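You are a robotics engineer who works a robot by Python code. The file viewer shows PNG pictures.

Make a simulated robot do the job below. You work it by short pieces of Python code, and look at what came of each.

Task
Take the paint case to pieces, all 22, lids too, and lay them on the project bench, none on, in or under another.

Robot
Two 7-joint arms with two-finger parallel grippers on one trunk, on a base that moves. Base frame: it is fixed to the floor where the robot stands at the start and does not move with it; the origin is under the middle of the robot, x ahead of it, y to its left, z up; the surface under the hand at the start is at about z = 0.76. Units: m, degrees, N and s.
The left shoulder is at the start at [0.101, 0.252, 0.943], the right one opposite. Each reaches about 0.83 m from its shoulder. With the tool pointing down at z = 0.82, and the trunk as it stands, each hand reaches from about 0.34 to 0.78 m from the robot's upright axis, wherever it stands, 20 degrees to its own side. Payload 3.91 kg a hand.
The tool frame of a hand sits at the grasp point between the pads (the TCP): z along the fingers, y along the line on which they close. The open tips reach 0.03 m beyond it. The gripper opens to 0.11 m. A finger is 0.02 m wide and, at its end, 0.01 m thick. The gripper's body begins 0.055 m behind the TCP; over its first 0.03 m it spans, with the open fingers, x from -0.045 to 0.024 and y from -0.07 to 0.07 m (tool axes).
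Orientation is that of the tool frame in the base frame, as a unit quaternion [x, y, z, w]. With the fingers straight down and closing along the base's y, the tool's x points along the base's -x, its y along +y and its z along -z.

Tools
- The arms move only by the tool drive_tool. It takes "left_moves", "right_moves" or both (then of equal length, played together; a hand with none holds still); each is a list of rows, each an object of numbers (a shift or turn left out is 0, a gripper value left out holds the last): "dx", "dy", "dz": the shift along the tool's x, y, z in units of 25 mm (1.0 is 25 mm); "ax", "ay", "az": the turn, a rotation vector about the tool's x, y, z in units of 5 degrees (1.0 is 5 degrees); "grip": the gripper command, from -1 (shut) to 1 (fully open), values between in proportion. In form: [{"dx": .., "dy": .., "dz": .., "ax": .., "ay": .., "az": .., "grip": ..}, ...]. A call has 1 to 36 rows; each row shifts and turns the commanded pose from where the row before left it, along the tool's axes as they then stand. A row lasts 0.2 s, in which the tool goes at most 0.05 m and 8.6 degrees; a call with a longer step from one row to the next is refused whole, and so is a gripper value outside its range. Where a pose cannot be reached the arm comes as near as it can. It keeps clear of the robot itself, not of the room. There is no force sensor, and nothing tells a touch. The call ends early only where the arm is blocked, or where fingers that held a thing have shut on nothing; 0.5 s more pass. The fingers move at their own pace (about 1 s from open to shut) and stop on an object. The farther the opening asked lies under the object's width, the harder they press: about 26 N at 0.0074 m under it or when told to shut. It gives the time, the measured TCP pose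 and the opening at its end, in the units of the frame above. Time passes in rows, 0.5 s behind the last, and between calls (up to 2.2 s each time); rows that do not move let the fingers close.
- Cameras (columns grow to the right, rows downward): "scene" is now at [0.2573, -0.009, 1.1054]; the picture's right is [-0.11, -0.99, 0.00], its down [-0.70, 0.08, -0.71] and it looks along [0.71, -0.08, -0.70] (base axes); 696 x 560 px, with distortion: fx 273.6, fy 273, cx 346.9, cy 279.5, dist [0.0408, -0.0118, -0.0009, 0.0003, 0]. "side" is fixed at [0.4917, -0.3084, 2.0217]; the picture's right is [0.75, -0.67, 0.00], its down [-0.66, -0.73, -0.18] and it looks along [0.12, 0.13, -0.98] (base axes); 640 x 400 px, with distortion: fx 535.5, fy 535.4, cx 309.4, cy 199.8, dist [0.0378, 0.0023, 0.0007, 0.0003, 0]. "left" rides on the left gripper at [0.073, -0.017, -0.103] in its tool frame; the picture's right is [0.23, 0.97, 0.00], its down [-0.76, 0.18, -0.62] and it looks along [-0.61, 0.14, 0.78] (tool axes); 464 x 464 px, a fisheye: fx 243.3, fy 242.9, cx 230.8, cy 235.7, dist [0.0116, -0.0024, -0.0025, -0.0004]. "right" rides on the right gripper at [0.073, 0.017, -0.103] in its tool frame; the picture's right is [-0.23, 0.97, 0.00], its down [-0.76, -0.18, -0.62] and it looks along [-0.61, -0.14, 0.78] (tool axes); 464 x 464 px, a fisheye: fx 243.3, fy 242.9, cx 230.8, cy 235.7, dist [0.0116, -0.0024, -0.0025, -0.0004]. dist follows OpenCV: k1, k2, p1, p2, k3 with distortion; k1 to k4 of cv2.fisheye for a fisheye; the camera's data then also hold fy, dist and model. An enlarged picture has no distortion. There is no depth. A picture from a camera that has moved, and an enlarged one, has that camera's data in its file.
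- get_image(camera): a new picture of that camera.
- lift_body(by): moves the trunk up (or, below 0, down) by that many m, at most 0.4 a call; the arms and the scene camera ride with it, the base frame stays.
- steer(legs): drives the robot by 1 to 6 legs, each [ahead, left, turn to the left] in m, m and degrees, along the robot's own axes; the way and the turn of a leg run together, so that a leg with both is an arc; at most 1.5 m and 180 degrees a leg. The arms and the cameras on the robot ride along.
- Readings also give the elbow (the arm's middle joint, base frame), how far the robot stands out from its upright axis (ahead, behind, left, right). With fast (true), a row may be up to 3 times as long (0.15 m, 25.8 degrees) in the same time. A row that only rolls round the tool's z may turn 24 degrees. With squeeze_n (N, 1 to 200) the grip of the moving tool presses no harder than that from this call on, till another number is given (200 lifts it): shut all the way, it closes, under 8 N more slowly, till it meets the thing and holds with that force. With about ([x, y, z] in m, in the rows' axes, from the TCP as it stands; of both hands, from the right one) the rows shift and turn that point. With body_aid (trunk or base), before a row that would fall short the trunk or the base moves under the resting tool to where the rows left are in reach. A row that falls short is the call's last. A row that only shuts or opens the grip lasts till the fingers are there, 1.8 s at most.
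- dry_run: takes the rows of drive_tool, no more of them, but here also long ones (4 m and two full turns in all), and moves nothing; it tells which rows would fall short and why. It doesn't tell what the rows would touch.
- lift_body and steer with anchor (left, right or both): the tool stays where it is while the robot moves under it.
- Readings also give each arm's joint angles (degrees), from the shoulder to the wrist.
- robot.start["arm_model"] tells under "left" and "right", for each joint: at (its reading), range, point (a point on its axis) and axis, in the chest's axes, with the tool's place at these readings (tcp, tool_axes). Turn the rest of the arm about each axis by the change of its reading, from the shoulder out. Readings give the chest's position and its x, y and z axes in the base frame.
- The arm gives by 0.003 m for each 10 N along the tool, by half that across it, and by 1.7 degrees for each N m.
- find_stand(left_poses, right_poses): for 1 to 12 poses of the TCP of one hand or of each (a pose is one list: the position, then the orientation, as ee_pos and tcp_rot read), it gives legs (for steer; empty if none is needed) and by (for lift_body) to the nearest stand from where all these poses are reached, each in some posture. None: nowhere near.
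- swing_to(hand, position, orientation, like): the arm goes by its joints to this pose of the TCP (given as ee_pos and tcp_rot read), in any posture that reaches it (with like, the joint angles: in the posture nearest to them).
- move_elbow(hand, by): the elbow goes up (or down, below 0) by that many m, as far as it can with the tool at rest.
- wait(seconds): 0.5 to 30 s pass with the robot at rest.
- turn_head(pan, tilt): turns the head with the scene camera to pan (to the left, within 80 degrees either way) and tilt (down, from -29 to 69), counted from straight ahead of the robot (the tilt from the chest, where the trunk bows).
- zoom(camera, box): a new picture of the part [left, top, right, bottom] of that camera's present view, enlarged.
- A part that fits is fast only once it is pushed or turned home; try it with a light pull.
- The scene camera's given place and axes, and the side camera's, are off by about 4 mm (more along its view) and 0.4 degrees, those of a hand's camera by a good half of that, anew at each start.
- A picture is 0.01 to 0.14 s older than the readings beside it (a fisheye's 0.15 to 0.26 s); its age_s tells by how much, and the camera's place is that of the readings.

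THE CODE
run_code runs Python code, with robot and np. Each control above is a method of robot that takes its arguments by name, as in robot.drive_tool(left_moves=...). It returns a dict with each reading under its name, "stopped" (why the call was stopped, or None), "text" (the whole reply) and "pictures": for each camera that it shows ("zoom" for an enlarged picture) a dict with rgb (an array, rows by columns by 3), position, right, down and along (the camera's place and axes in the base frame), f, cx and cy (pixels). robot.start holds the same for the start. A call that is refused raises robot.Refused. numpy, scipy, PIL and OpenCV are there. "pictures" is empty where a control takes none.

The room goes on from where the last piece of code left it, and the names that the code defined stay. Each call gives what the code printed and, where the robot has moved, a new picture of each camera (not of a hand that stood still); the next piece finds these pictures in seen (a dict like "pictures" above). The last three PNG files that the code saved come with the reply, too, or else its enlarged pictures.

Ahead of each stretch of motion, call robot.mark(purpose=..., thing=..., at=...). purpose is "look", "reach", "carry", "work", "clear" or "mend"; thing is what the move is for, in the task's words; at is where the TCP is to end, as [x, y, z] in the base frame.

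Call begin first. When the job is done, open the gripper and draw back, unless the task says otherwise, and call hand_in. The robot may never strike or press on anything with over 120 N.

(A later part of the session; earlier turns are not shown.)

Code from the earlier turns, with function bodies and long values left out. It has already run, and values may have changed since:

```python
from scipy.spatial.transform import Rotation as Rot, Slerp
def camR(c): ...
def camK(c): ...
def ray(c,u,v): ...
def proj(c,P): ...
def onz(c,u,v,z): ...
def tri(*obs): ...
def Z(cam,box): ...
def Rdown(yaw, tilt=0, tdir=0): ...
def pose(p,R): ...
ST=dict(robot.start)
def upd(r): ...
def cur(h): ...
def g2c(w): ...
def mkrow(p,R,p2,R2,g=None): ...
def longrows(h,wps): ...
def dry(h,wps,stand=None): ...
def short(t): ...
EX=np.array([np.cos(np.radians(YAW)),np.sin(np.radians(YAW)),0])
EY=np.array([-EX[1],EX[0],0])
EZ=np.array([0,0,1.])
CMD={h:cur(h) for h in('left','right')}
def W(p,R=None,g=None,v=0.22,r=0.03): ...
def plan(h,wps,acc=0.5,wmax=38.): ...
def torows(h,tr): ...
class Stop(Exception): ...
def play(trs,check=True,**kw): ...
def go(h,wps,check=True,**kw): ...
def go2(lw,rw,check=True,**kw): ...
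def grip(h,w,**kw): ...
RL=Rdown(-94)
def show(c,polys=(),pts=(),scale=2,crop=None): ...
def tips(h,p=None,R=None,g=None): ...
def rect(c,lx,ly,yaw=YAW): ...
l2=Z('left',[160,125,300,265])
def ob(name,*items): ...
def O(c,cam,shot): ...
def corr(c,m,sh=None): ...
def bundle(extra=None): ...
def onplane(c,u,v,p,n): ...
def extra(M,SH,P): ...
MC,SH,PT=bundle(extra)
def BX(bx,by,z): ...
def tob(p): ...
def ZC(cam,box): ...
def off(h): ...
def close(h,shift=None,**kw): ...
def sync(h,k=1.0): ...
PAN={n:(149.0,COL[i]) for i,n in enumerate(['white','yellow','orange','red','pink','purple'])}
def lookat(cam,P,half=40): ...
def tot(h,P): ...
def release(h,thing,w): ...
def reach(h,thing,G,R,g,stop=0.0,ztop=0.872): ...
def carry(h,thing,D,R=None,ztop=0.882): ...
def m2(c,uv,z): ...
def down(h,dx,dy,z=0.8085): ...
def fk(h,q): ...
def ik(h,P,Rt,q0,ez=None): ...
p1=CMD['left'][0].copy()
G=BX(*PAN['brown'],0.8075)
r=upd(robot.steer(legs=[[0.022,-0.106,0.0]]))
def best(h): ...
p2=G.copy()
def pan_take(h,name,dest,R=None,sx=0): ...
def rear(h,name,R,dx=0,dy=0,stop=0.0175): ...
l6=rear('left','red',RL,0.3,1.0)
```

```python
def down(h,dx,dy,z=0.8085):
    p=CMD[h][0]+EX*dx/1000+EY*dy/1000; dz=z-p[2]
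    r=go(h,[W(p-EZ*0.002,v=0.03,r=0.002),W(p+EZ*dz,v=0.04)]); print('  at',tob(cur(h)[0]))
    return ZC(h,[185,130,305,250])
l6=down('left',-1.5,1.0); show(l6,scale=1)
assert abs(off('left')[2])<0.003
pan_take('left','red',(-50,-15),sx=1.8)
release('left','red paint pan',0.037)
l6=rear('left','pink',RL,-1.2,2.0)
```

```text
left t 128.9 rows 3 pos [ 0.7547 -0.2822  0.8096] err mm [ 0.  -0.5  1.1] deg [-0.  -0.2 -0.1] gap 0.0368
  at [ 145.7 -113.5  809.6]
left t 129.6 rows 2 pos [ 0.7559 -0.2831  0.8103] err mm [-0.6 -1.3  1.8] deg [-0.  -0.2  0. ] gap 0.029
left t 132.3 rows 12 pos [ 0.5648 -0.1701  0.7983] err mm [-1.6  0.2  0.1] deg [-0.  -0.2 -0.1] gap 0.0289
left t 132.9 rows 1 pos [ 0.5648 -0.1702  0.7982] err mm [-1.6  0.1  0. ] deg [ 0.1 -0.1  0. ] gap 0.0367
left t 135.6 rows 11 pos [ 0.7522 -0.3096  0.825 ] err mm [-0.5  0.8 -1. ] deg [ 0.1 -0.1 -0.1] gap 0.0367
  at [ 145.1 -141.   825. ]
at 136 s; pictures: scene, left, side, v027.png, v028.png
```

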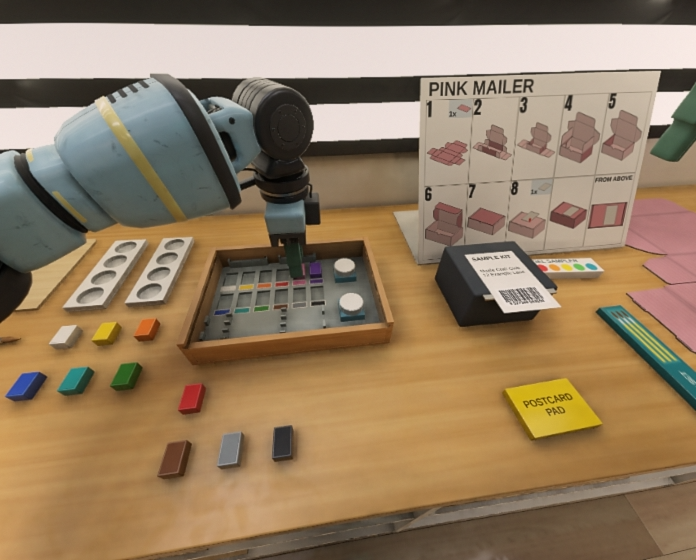

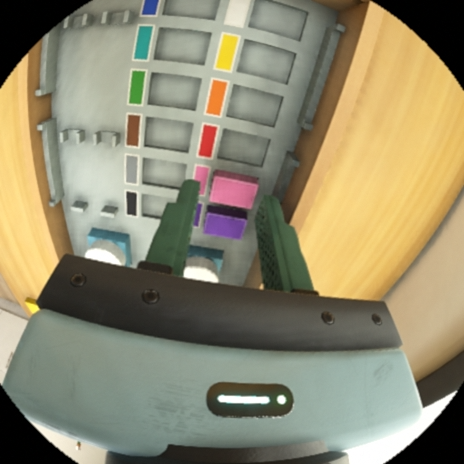

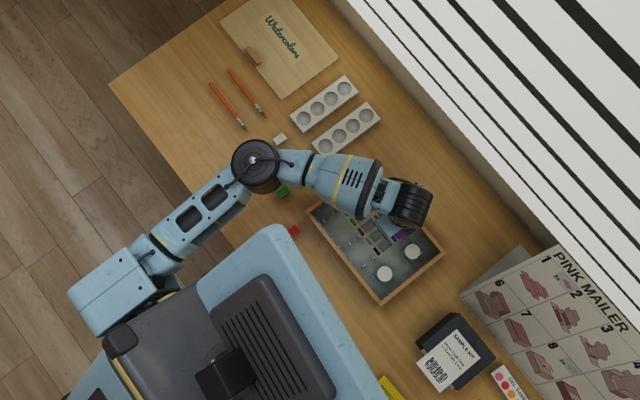

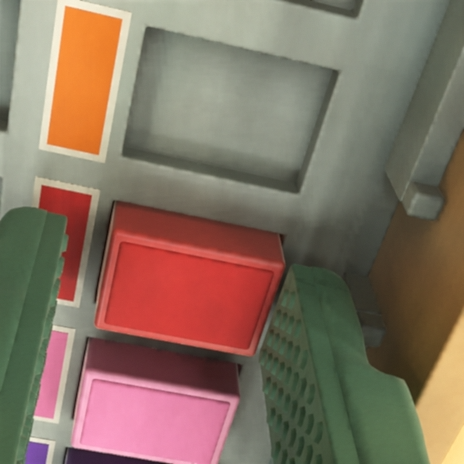

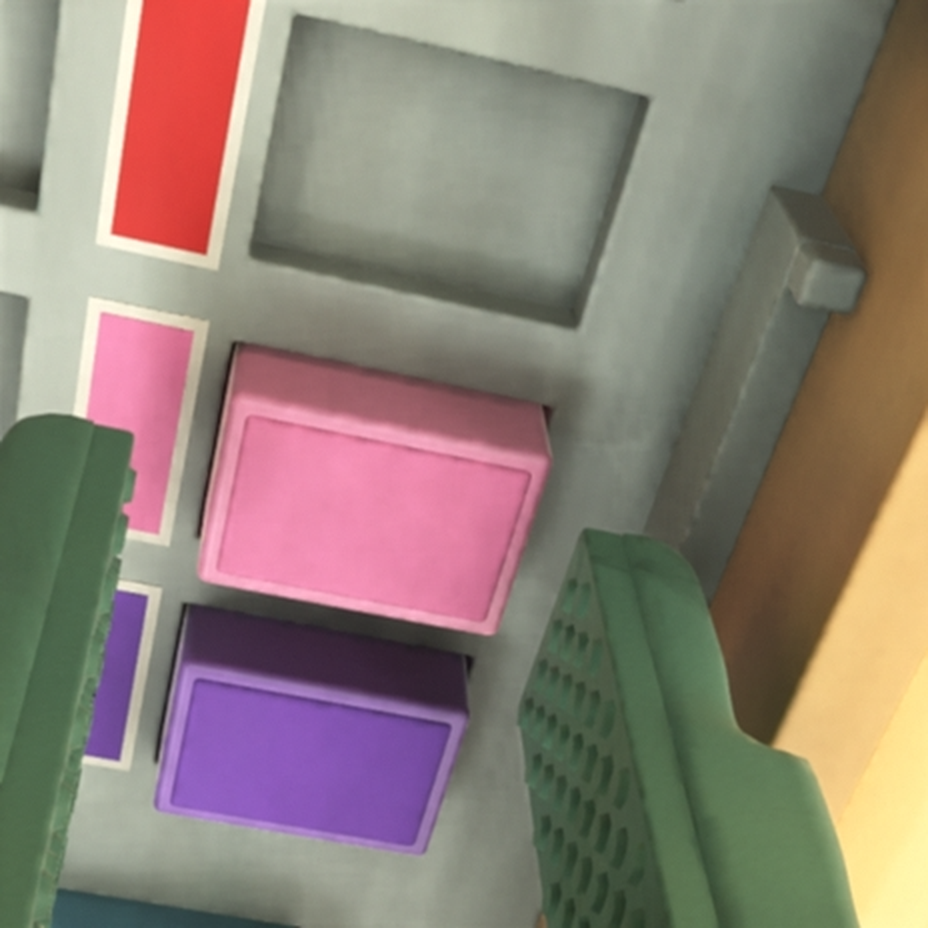

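```python
l6=down('left',0.4,-1.3); show(l6,scale=1)
assert abs(off('left')[2])<0.003
pan_take('left','pink',(-50,-70),sx=1.6)
release('left','pink paint pan',0.037)
l6=rear('left','purple',RL,-0.8,0.8)
```

```text
left t 136.6 rows 3 pos [ 0.7532 -0.3104  0.8081] err mm [ 0.2  1.3 -0.4] deg [-0.  -0.2 -0.1] gap 0.0367
  at [ 146.1 -141.8  808.1]
left t 137.2 rows 2 pos [ 0.7544 -0.311   0.8088] err mm [-0.2  0.8  0.3] deg [-0.  -0.3  0. ] gap 0.029
left t 140.0 rows 12 pos [ 0.5603 -0.2255  0.7992] err mm [-2.2 -0.4  1. ] deg [-0.1  0.1 -0.1] gap 0.029
left t 140.5 rows 1 pos [ 0.5602 -0.2255  0.7992] err mm [-2.3 -0.4  1. ] deg [-0.1  0.1 -0.1] gap 0.0369
left t 143.2 rows 11 pos [ 0.7494 -0.3427  0.8248] err mm [-1.6 -2.3 -1.2] deg [-0.1  0.1 -0.1] gap 0.0369
  at [ 144.6 -174.2  824.8]
at 143 s; pictures: scene, left, side, v029.png, v030.png
```

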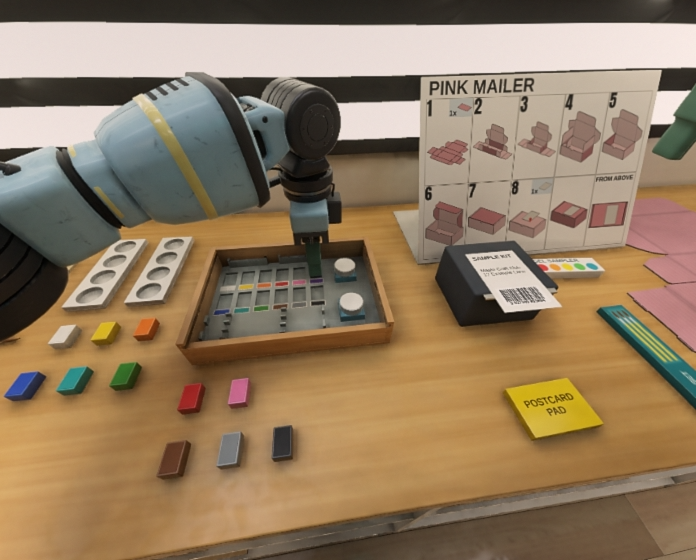

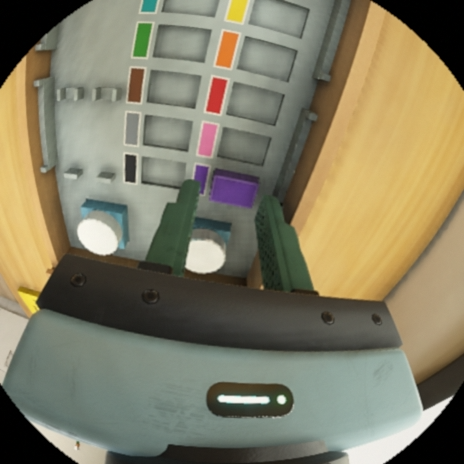

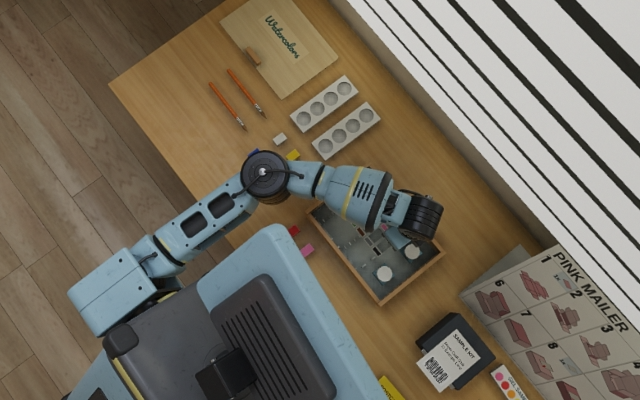

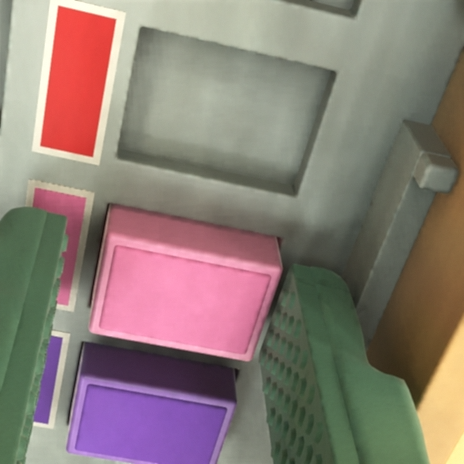

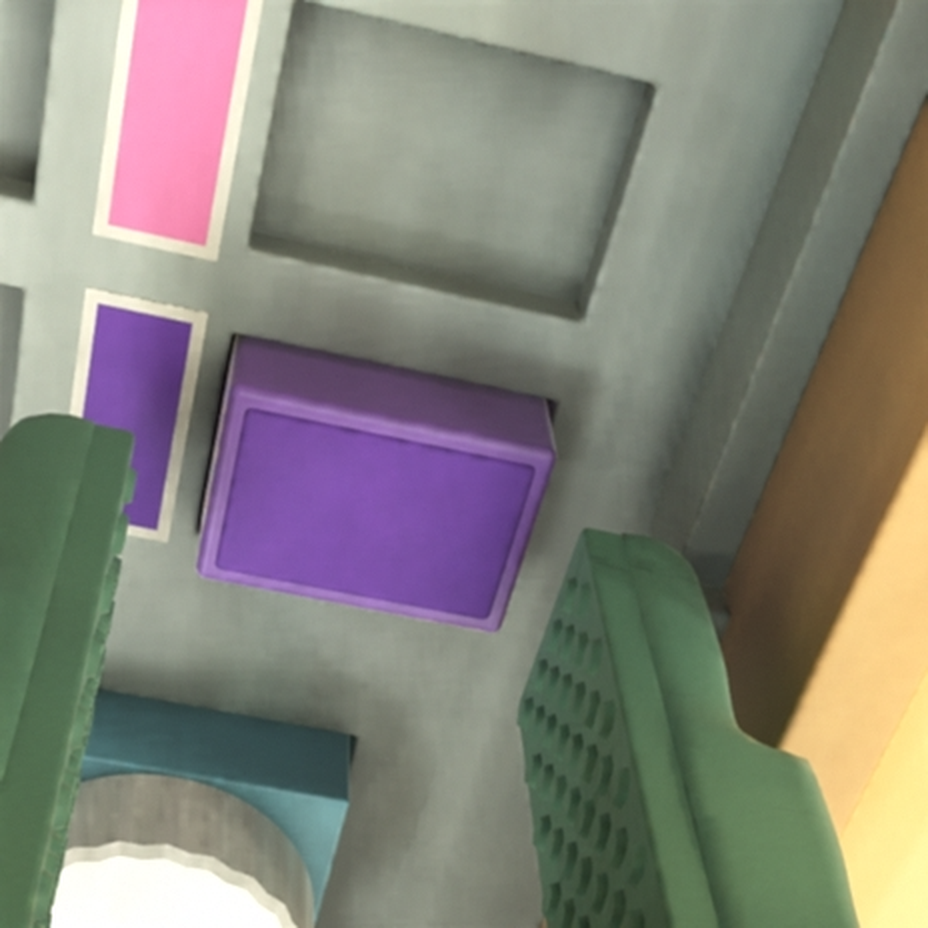

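```python
l6=down('left',0.5,-1.0)
assert abs(off('left')[2])<0.003
pan_take('left','purple',(-50,-125),sx=1.6)
print(ST['left_joint angles'])
C1=BX(54.3,-222.5,0.8185); C2=BX(136.5,-222.7,0.8185)
for C in(C1,C2):
  for y0,y1 in((-250,70),(-260,80),(-274,86)):
    print(y0,y1,short(dry('left',[(BX(-50,-125,0.862),RL),(C+EZ*0.04,Rdown(y0+10)),(C,Rdown(y0)),(C,Rdown(y0+120)),(C,Rdown(y0+240)),(C,Rdown(y1)),(C+EZ*0.05,Rdown(y1))])))
```

```text
left t 144.2 rows 3 pos [ 0.7507 -0.3426  0.8075] err mm [-0.7 -1.2 -1. ] deg [-0.1  0.1 -0.1] gap 0.0369
  at [ 145.9 -174.   807.5]
left t 144.9 rows 2 pos [ 0.7517 -0.3421  0.8075] err mm [-1.3 -0.6 -1. ] deg [-0.1  0.1  0. ] gap 0.0288
left t 147.8 rows 12 pos [ 0.5587 -0.2802  0.7974] err mm [-0.  -0.2 -0.8] deg [ 0.   0.2 -0.1] gap 0.0288
[130.7, 23.5, -84.0, 118.5, 94.9, -95.1, 5.4]
-250 70 every row is in reach
-260 80 left X: row 3 (row 3: joint 7 at its end; short by 0.017 m and 4.0 degrees; another posture of the arm reaches the last pose
-274 86 left X: row 2, 3, 4 (row 2: joint 7 at its end; short by 0.007 m and 8.0 degrees; another posture of the arm reaches the last pose
-250 70 left X: row 2, 3, 4 (row 2: joint 7 at its end; short by 0.004 m and 3.0 degrees; another posture of the arm reaches the last pose
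-260 80 left X: row 2, 3, 4 (row 2: joint 7 at its end; short by 0.014 m and 10.0 degrees; another posture of the arm reaches the last pose
-274 86 left X: row 2, 3, 4 (row 2: joint 7 at its end; short by 0.027 m and 21.0 degrees; another posture of the arm reaches the last pose
at 148 s; pictures: scene, left, side, 300_zoom.png
```

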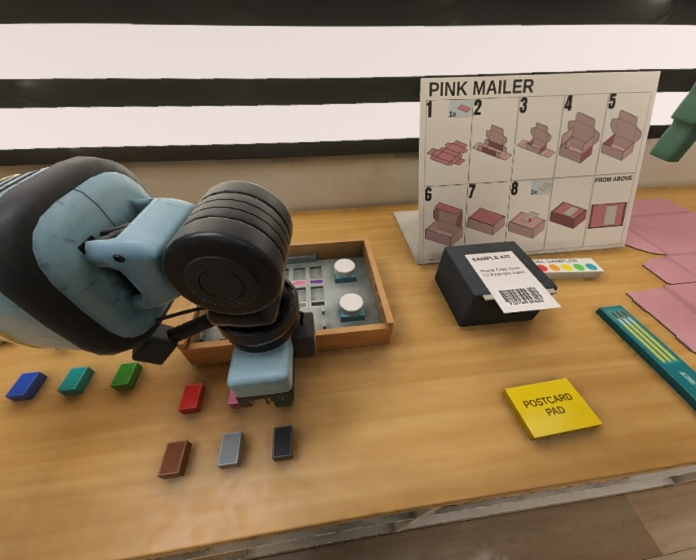

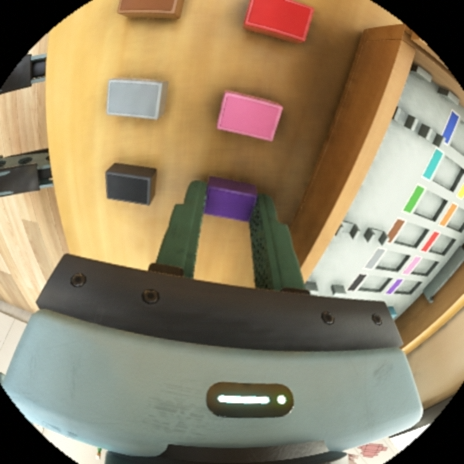

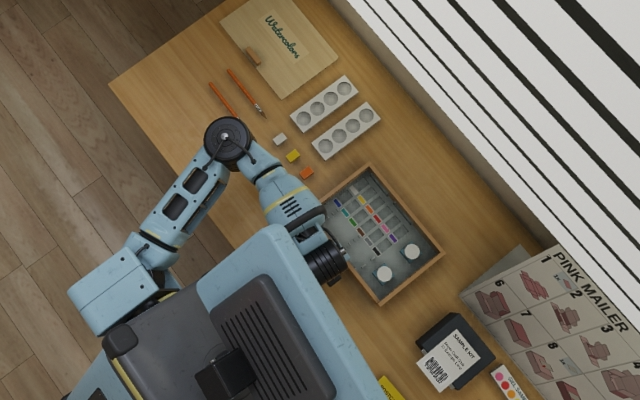

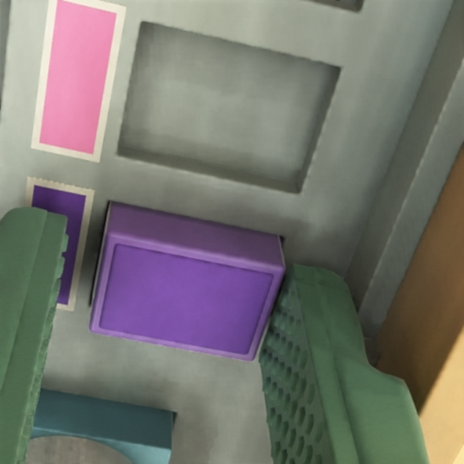

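```python
release('left','purple paint pan',0.039)
C1=BX(53.7,-221.3,0.8185)
robot.mark(purpose='reach',thing='screw cap of the front water pot',at=C1.tolist())
p1=CMD['left'][0].copy();p1[2]=0.82; p2=p1.copy(); p2[2]=0.864
go('left',[W(p1,v=0.12,r=0),W(p2,Rdown(-125),g=0.048,v=0.14,r=0.02),W(C1+EZ*0.045,Rdown(-235),r=0.02),W(C1+EZ*0.015,Rdown(-250),v=0.08)])
def circ(c,r): return np.array([np.array(c)+[r*np.cos(t),r*np.sin(t),0] for t in np.linspace(0,2*np.pi,40,endpoint=False)])
l6=ZC('left',[165,120,305,260]); show(l6,tips('left')+[circ(BX(54.3,-222.5,0.7975),0.018)],scale=2)
a6=lookat('scene',C1-EZ*0.02,35); show(a6,tips('left')+[circ(BX(54.3,-222.5,0.7975),0.018)],scale=1)
print(ST['left_joint angles'],tob(cur('left')[0]))
```

```text
left t 148.3 rows 1 pos [ 0.5587 -0.2802  0.7972] err mm [-0.  -0.2 -1. ] deg [-0.1  0.1 -0.1] gap 0.039
left t 153.6 rows 24 pos [ 0.654  -0.3848  0.8333] err mm [-1.4 -1.5 -0.2] deg [-0.1  0.1 -0.2] gap 0.0481
[133.2, 4.1, -81.9, 82.3, 93.3, -98.8, -167.2] [  52.4 -222.9  833.3]
at 154 s; pictures: scene, left, side, v031.png, v032.png
```

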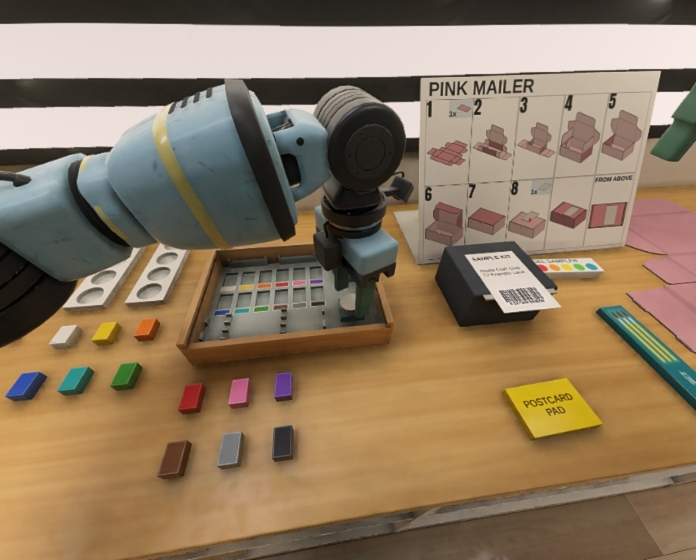

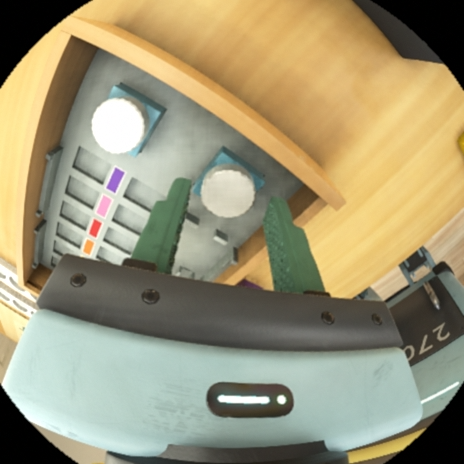

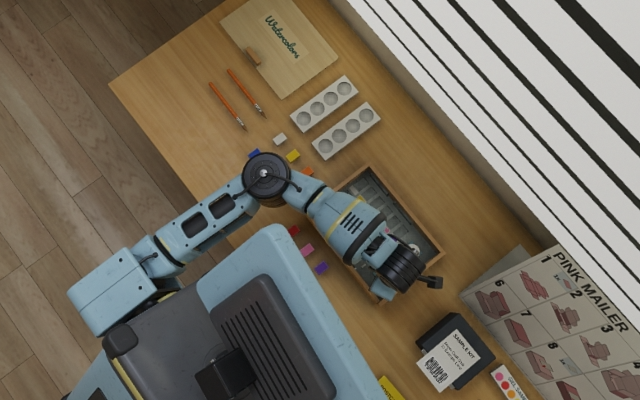

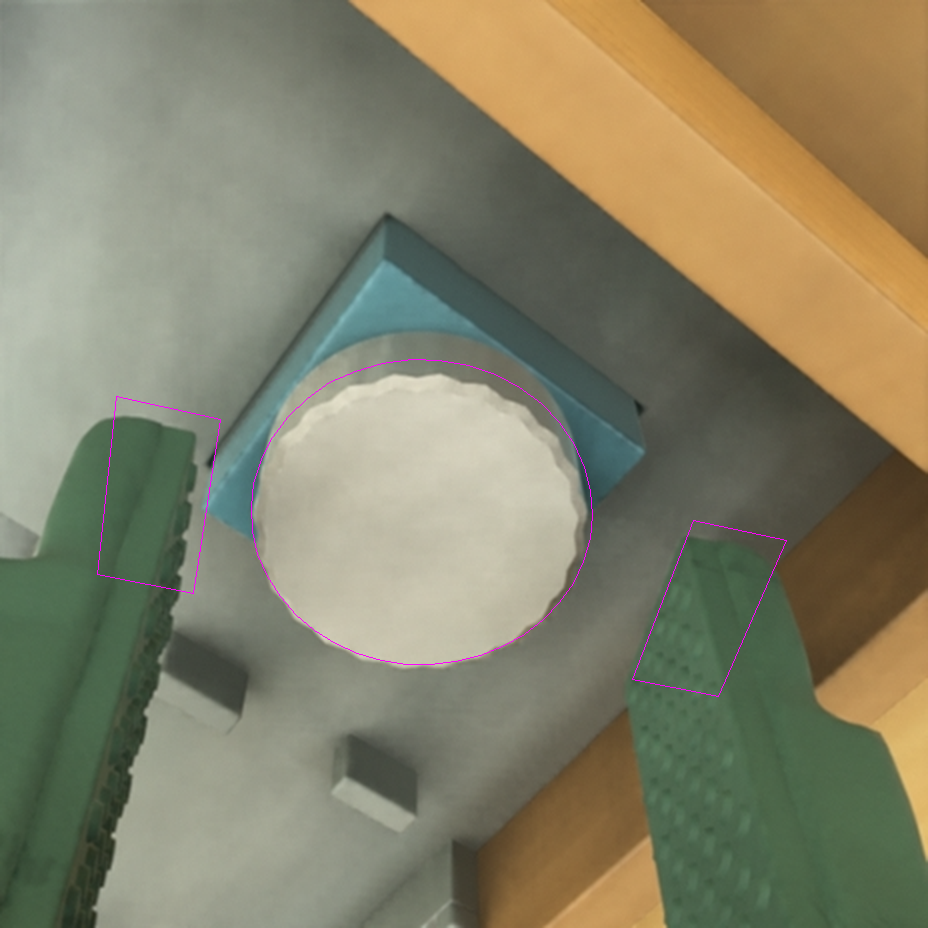

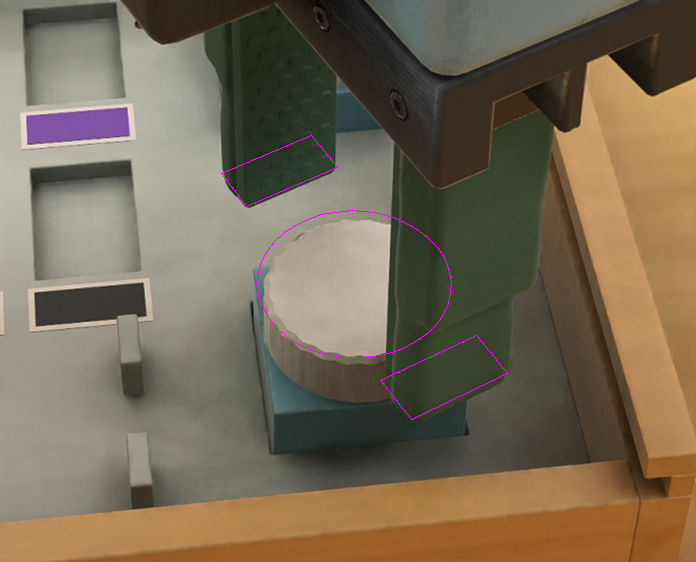

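```python
_p=np.array([0.6238,-0.2974,0.866]);_R=Rot.from_quat([0.732,0.681,0,-0.001]);_c=corr(l2,MC['left'])
CT=_R.inv().apply(_c['position']-_p); CR=_R.inv().as_matrix()@camR(_c); print(CT)
def toolcam(c):
    d=dict(c); d.update(position=CT,right=CR[:,0],down=CR[:,1],along=CR[:,2]); return d
def fitcirc(c,uvs,zt,s=2):
    t=toolcam(c); P=np.array([onz(t,(u+.0)/s-.5,v/s-.5,zt)[:2] for u,v in uvs])
    x=np.linalg.lstsq(np.c_[2*P,np.ones(len(P))],(P**2).sum(1),rcond=None)[0]; return x[:2]*1000,2000*np.sqrt(x[2]+x[:2]@x[:2])
t=toolcam(l6); print('tips',onz(t,194/2-.5,434/2-.5,0.0298)*1000,onz(t,690/2-.5,536/2-.5,0.0298)*1000)
uvs=[(254,515),(270,585),(330,645),(418,668),(505,648),(565,592),(587,520),(555,435),(497,390),(428,374),(350,388),(290,428)]
for zt in(0.035,0.036,0.037): print(zt,fitcirc(l6,uvs,zt))
for zt in(0.047,0.048,0.049):
    q=[onz(t,u/2-.5,v/2-.5,zt)*1000 for u,v in[(206,509),(387,261),(645,452)]]; print((q[0]+q[2])/2,np.linalg.norm(q[0]-q[1]),np.linalg.norm(q[2]-q[1]))
print(CMD['left'][1].apply([1,0,0]),CMD['left'][1].apply([0,1,0]))
```

```text
[ 0.0745 -0.0162 -0.1017]
tips [  8.6828 -25.093   29.8   ] [ 8.9029 25.8795 29.8   ]
0.035 (array([ 0.3592, -0.6263]), np.float64(35.240461082130146))
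0.036 (array([-0.1832, -0.5122]), np.float64(35.49828445972048))
0.037 (array([-0.7257, -0.3981]), np.float64(35.75610783731079))
[ 0.1988 -0.3907 47.    ] 35.41780083818427 35.38576868469807
[-0.301  -0.2842 48.    ] 35.656008582328106 35.623760991778
[-0.8007 -0.1778 49.    ] 35.89421632647193 35.86175329885793
[ 0.342  -0.9397  0.    ] [-0.9397 -0.342   0.    ]
at 154 s; pictures: none, as the robot has not moved
```

```python
C1=C1+CMD['left'][1].apply([-0.0002,-0.0007,0])
go('left',[W(C1,v=0.05)])
r=close('left'); assert 0.031<r['left_finger_gap']<0.038
l7=ZC('left',[165,120,305,260])
robot.mark(purpose='work',thing='screw cap of the front water pot',at=(C1+EZ*0.003).tolist())
def twist(h,deg,rise,step=15):
    p,R=CMD[h]; n=int(np.ceil(abs(deg)/step))
    return play({h:[(p+EZ*rise*i/n,Rot.from_euler('z',deg*i/n,degrees=True)*R,None) for i in range(1,n+1)]})
twist('left',30,0.0003,step=7.5)
l8=ZC('left',[165,120,305,260]); print(ST['left_joint angles'])
b=ZC('side',[290,150,460,320]); show(l7,scale=1); show(l8,scale=1); show(b,[rect(BX(96,-135.75,0.812),0.192,0.2715)],scale=2)
```

```text
left t 154.6 rows 3 pos [ 0.6544 -0.3833  0.8184] err mm [-1.6 -0.4 -0.1] deg [ 0.2  0.  -0. ] gap 0.0481
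left t 155.1 rows 1 pos [ 0.6544 -0.3833  0.8184] err mm [-1.6 -0.4 -0.1] deg [ 0.2  0.  -0. ] gap 0.0321
left t 156.4 rows 4 pos [ 0.6554 -0.3827  0.8196] err mm [-0.6  0.2  0.8] deg [-0.2  0.1  0.1] gap 0.0321
[132.2, 4.6, -82.8, 83.2, 92.5, -97.5, -136.6]
at 156 s; pictures: scene, left, side, v033.png, v034.png, v035.png
```

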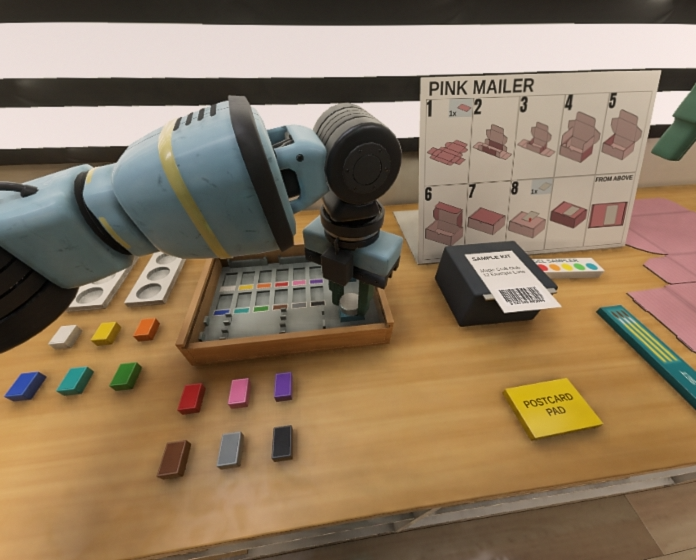

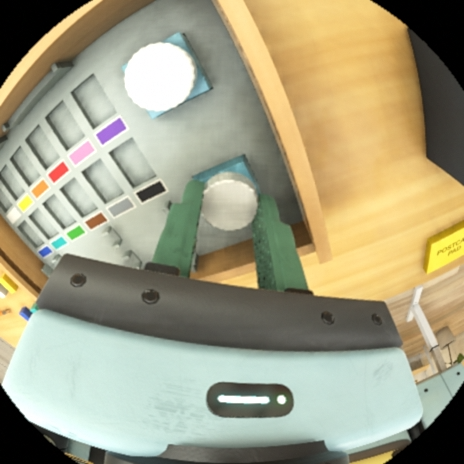

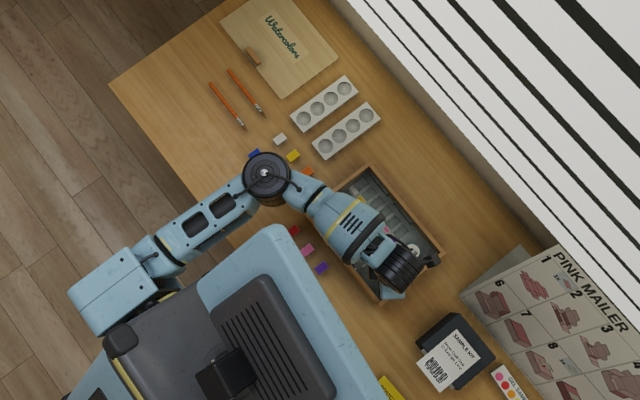

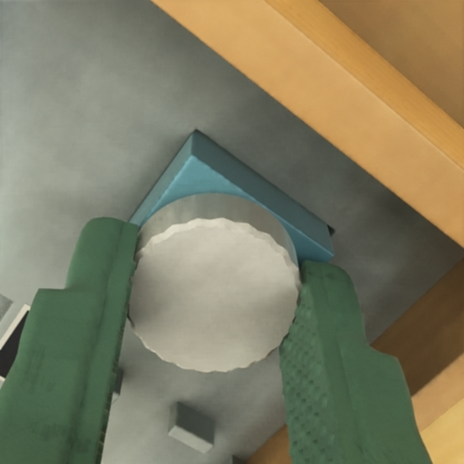

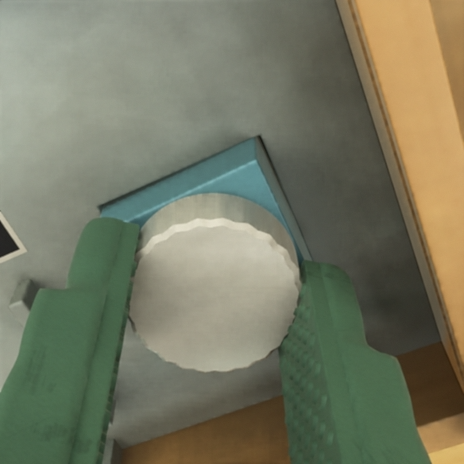

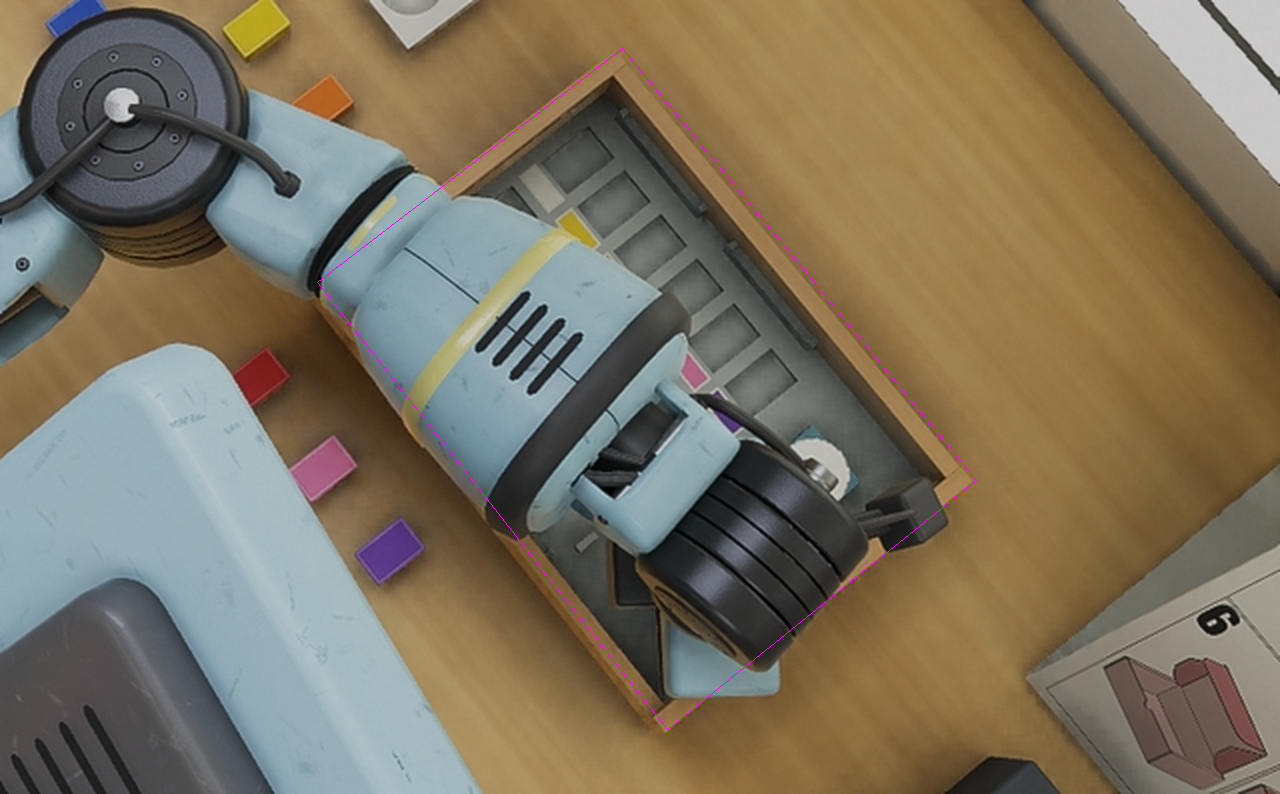

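```python
twist('left',302,0.0028,step=19)
l7=ZC('left',[165,120,305,260]); print(ST['left_joint angles'])
a7=lookat('scene',C1-EZ*0.03,30)
show(l7,scale=2); show(a7,scale=1)
```

```text
left t 159.9 rows 16 pos [ 0.654  -0.3831  0.8229] err mm [-2.  -0.2  1.3] deg [ 0.3 -0.   0. ] gap 0.0321
[140.7, 4.5, -93.4, 82.6, 102.1, -89.3, 163.8]
at 160 s; pictures: scene, left, side, v036.png, v037.png
```

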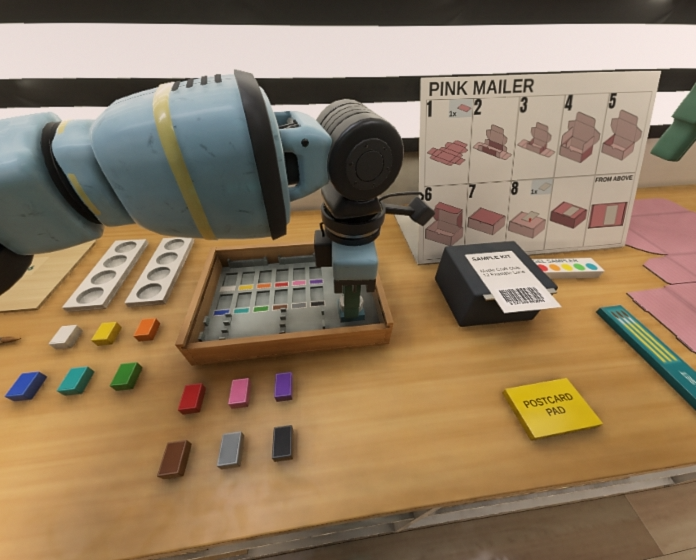

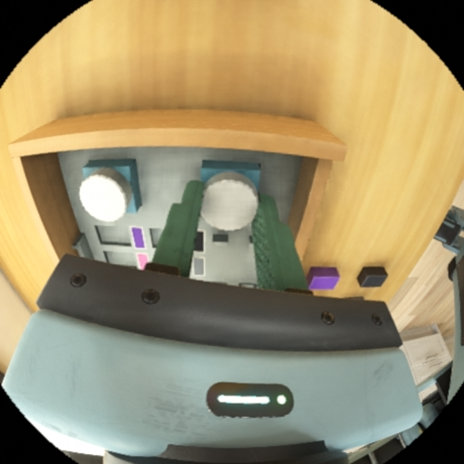

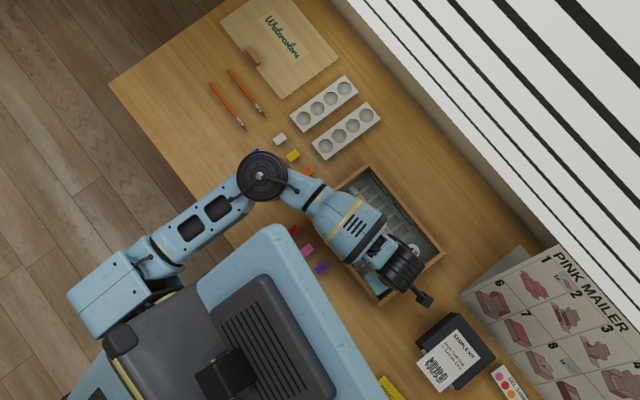

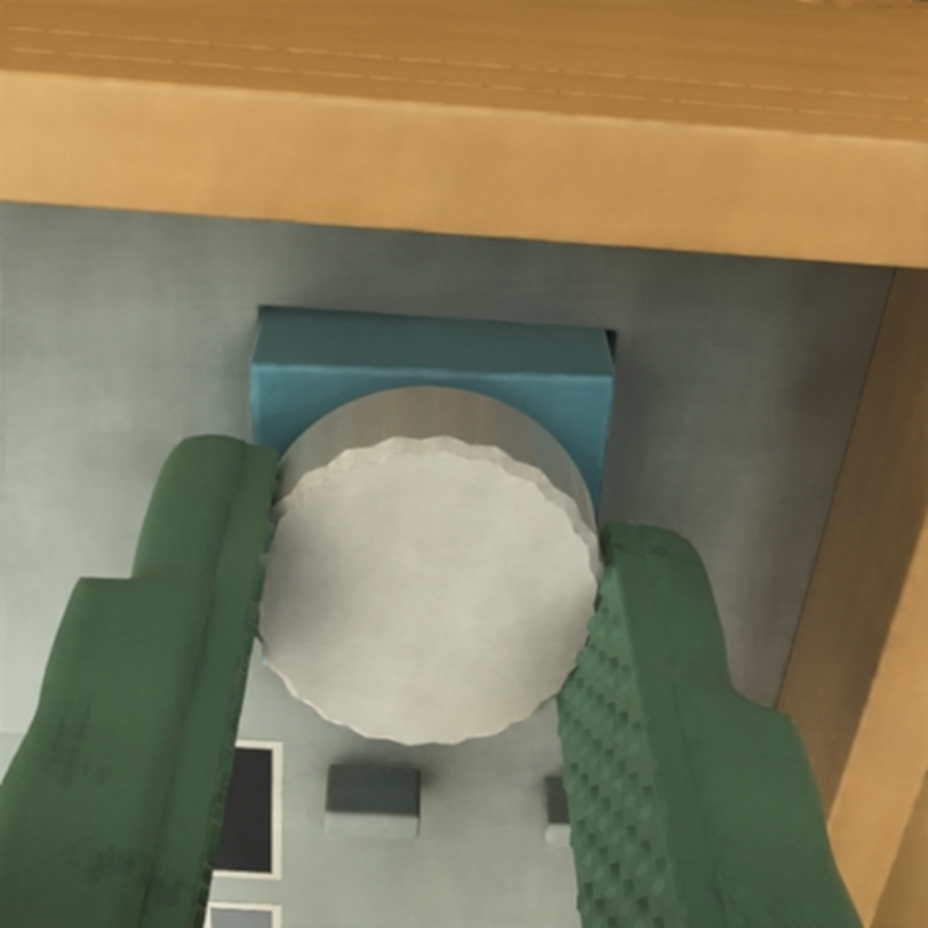

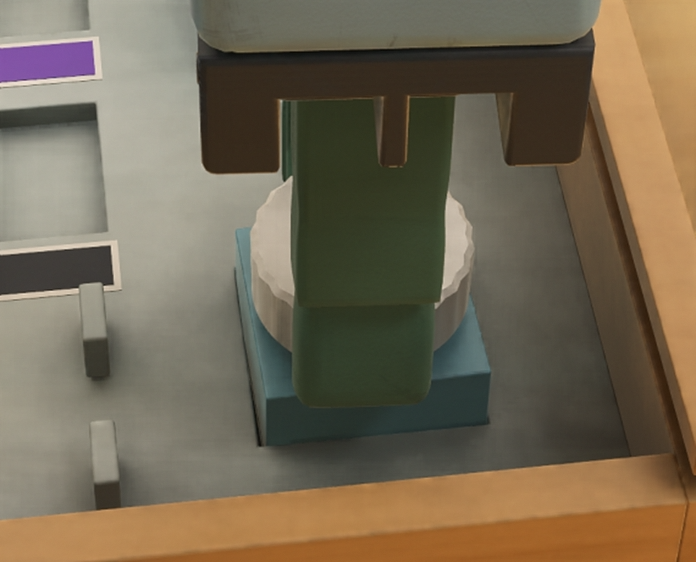

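```python
go('left',[W(CMD['left'][0]+EZ*0.004,v=0.02)])
l8=ZC('left',[165,120,305,260]); a8=lookat('scene',C1-EZ*0.03,30)
show(l8,scale=2); show(a8,scale=1)
```

```text
left t 160.6 rows 2 pos [ 0.6542 -0.3822  0.8262] err mm [-1.8  0.7  0.6] deg [ 0.2 -0.1 -0.3] gap 0.0321
at 161 s; pictures: scene, left, side, v038.png, v039.png
```

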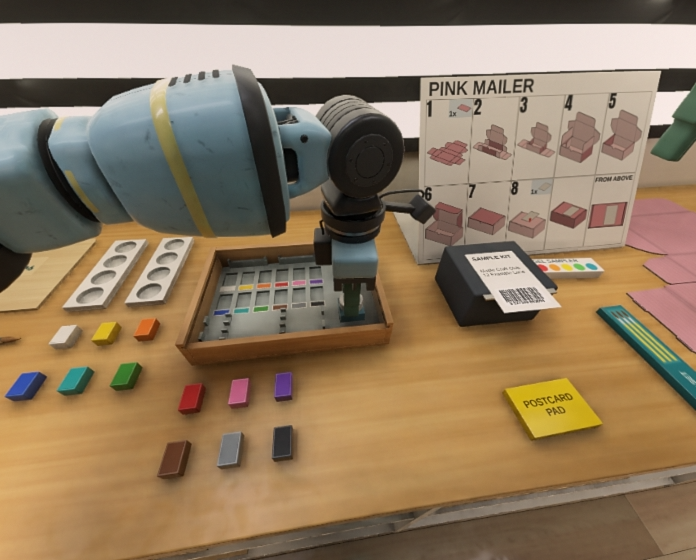

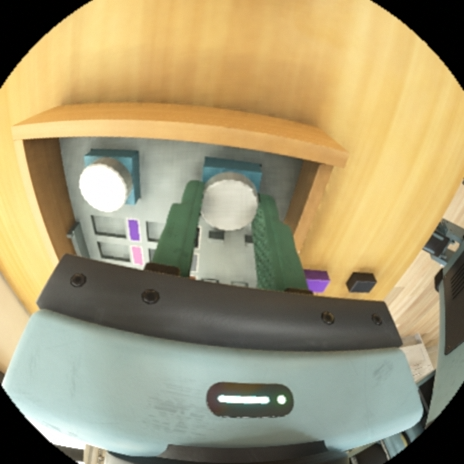

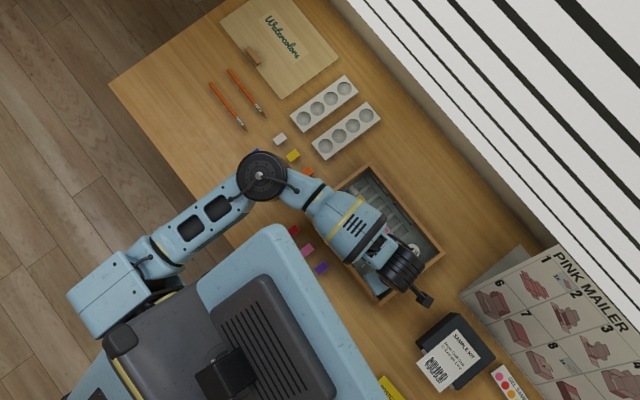

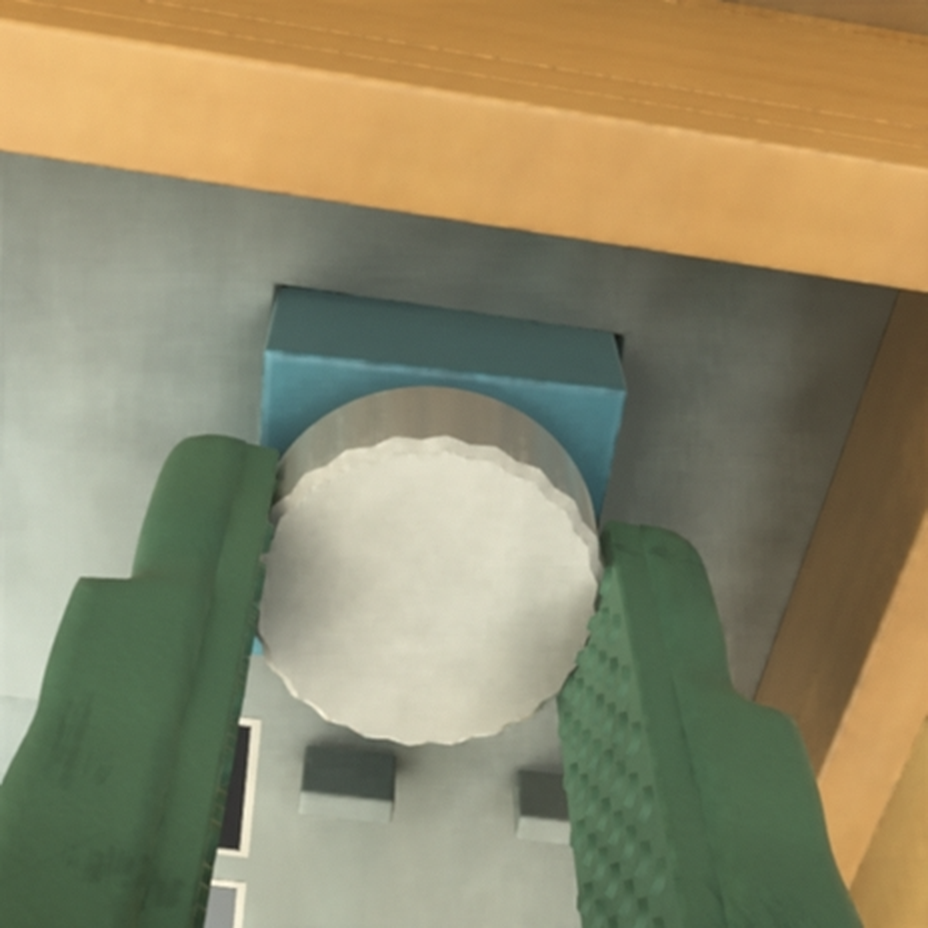

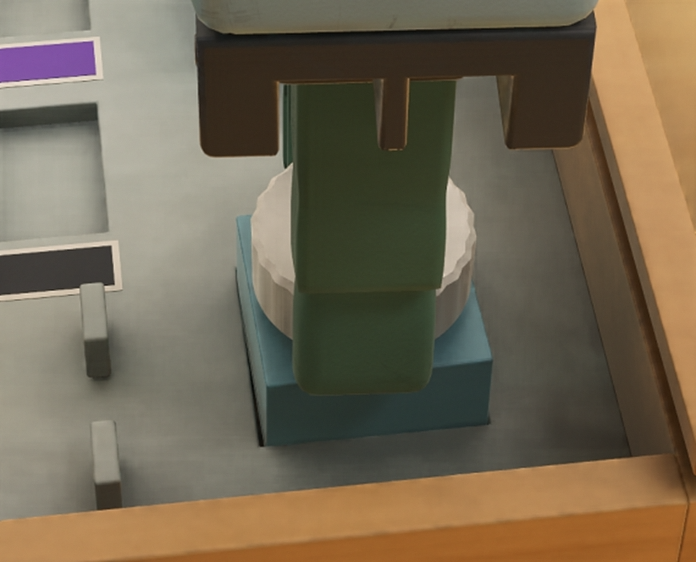

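```python
for c,top,bot in[(a6,(274,414),(274,453)),(a7,(267,399),(267,445)),(a8,(267,387),(267,445)),(a7,(490,372),(488,423)),(a8,(492,359),(488,423))]:
    t=onz(c,*bot,0.7745); print(tob(t),tob(onplane(c,*top,t+EX*0.0004,EX)))
t=toolcam(l8)
for zt in(0.034,0.035,0.036,0.037):
    q=[onz(t,u/2-.5,v/2-.5,zt)*1000 for u,v in[(265,351),(626,389)]]; print((q[0]+q[1])/2,np.linalg.norm(q[0]-q[1]))
uvs=[(259,620),(285,685),(350,731),(430,744),(510,727),(570,680),(599,590),(575,512),(510,457),(430,436),(340,455),(283,505)]
for zt in(0.020,0.021,0.022): print(zt,fitcirc(l8,uvs,zt))
uvs=[(285,452),(330,411),(380,391),(430,387),(500,402),(560,445),(590,495)]
for zt in(0.031,0.032,0.033): print(zt,fitcirc(l8,uvs,zt))
```

```text
[  34.1 -205.4  774.5] [  34.5 -205.5  785.7]
[  33.7 -205.5  774.5] [  34.1 -205.7  785.8]
[  33.8 -205.4  774.5] [  34.2 -205.6  788.8]
[  34.  -241.1  774.5] [  34.4 -240.9  787.1]
[  34.1 -241.   774.5] [  34.5 -240.9  790.3]
[18.8779 -2.0651 34.    ] 35.59370390165546
[18.4679 -1.9607 35.    ] 35.85603086048521
[18.058  -1.8564 36.    ] 36.118357819314966
[17.648  -1.7521 37.    ] 36.38068477814471
0.02 (array([ 0.9009, -0.0197]), np.float64(34.64535584030799))
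0.021 (array([0.2961, 0.1134]), np.float64(34.93007044276461))
0.022 (array([-0.3088,  0.2466]), np.float64(35.21478504522125))
0.031 (array([ 0.7323, -0.0816]), np.float64(35.51362842063292))
0.032 (array([0.1763, 0.04  ]), np.float64(35.781283095675384))
0.033 (array([-0.3797,  0.1617]), np.float64(36.04893777071787))
at 161 s; pictures: none, as the robot has not moved
```

```python
go('left',[W(CMD['left'][0]-EZ*0.0043,v=0.02)])
grip('left',0.044)
twist('left',-330,0.0,step=23)
r=close('left'); assert 0.031<r['left_finger_gap']<0.038
l6=ZC('left',[165,120,305,260])
twist('left',135,0.0011+0.002,step=17)
l8=ZC('left',[165,120,305,260]); a8=lookat('scene',C1-EZ*0.03,30)
show(l6,scale=1); show(l8,scale=2); show(a8,scale=1)
```

```text
left t 161.4 rows 2 pos [ 0.6551 -0.3836  0.8225] err mm [-0.9 -0.7  1.2] deg [ 0.1 -0.1 -0.3] gap 0.0321
left t 162.0 rows 1 pos [ 0.6551 -0.3836  0.8224] err mm [-0.9 -0.7  1.1] deg [ 0.1  0.1 -0.3] gap 0.0439
left t 165.6 rows 15 pos [ 0.655  -0.3835  0.8222] err mm [-1.  -0.6  0.9] deg [ 0.1  0.2 -0.1] gap 0.0439
left t 166.1 rows 1 pos [ 0.655  -0.3835  0.8223] err mm [-1.  -0.6  1. ] deg [ 0.1  0.1 -0.1] gap 0.034
left t 168.1 rows 8 pos [ 0.6552 -0.3848  0.826 ] err mm [-0.8 -1.9  1.6] deg [-0.3 -0.1  0.2] gap 0.034
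at 168 s; pictures: scene, left, side, v040.png, v041.png, v042.png
```

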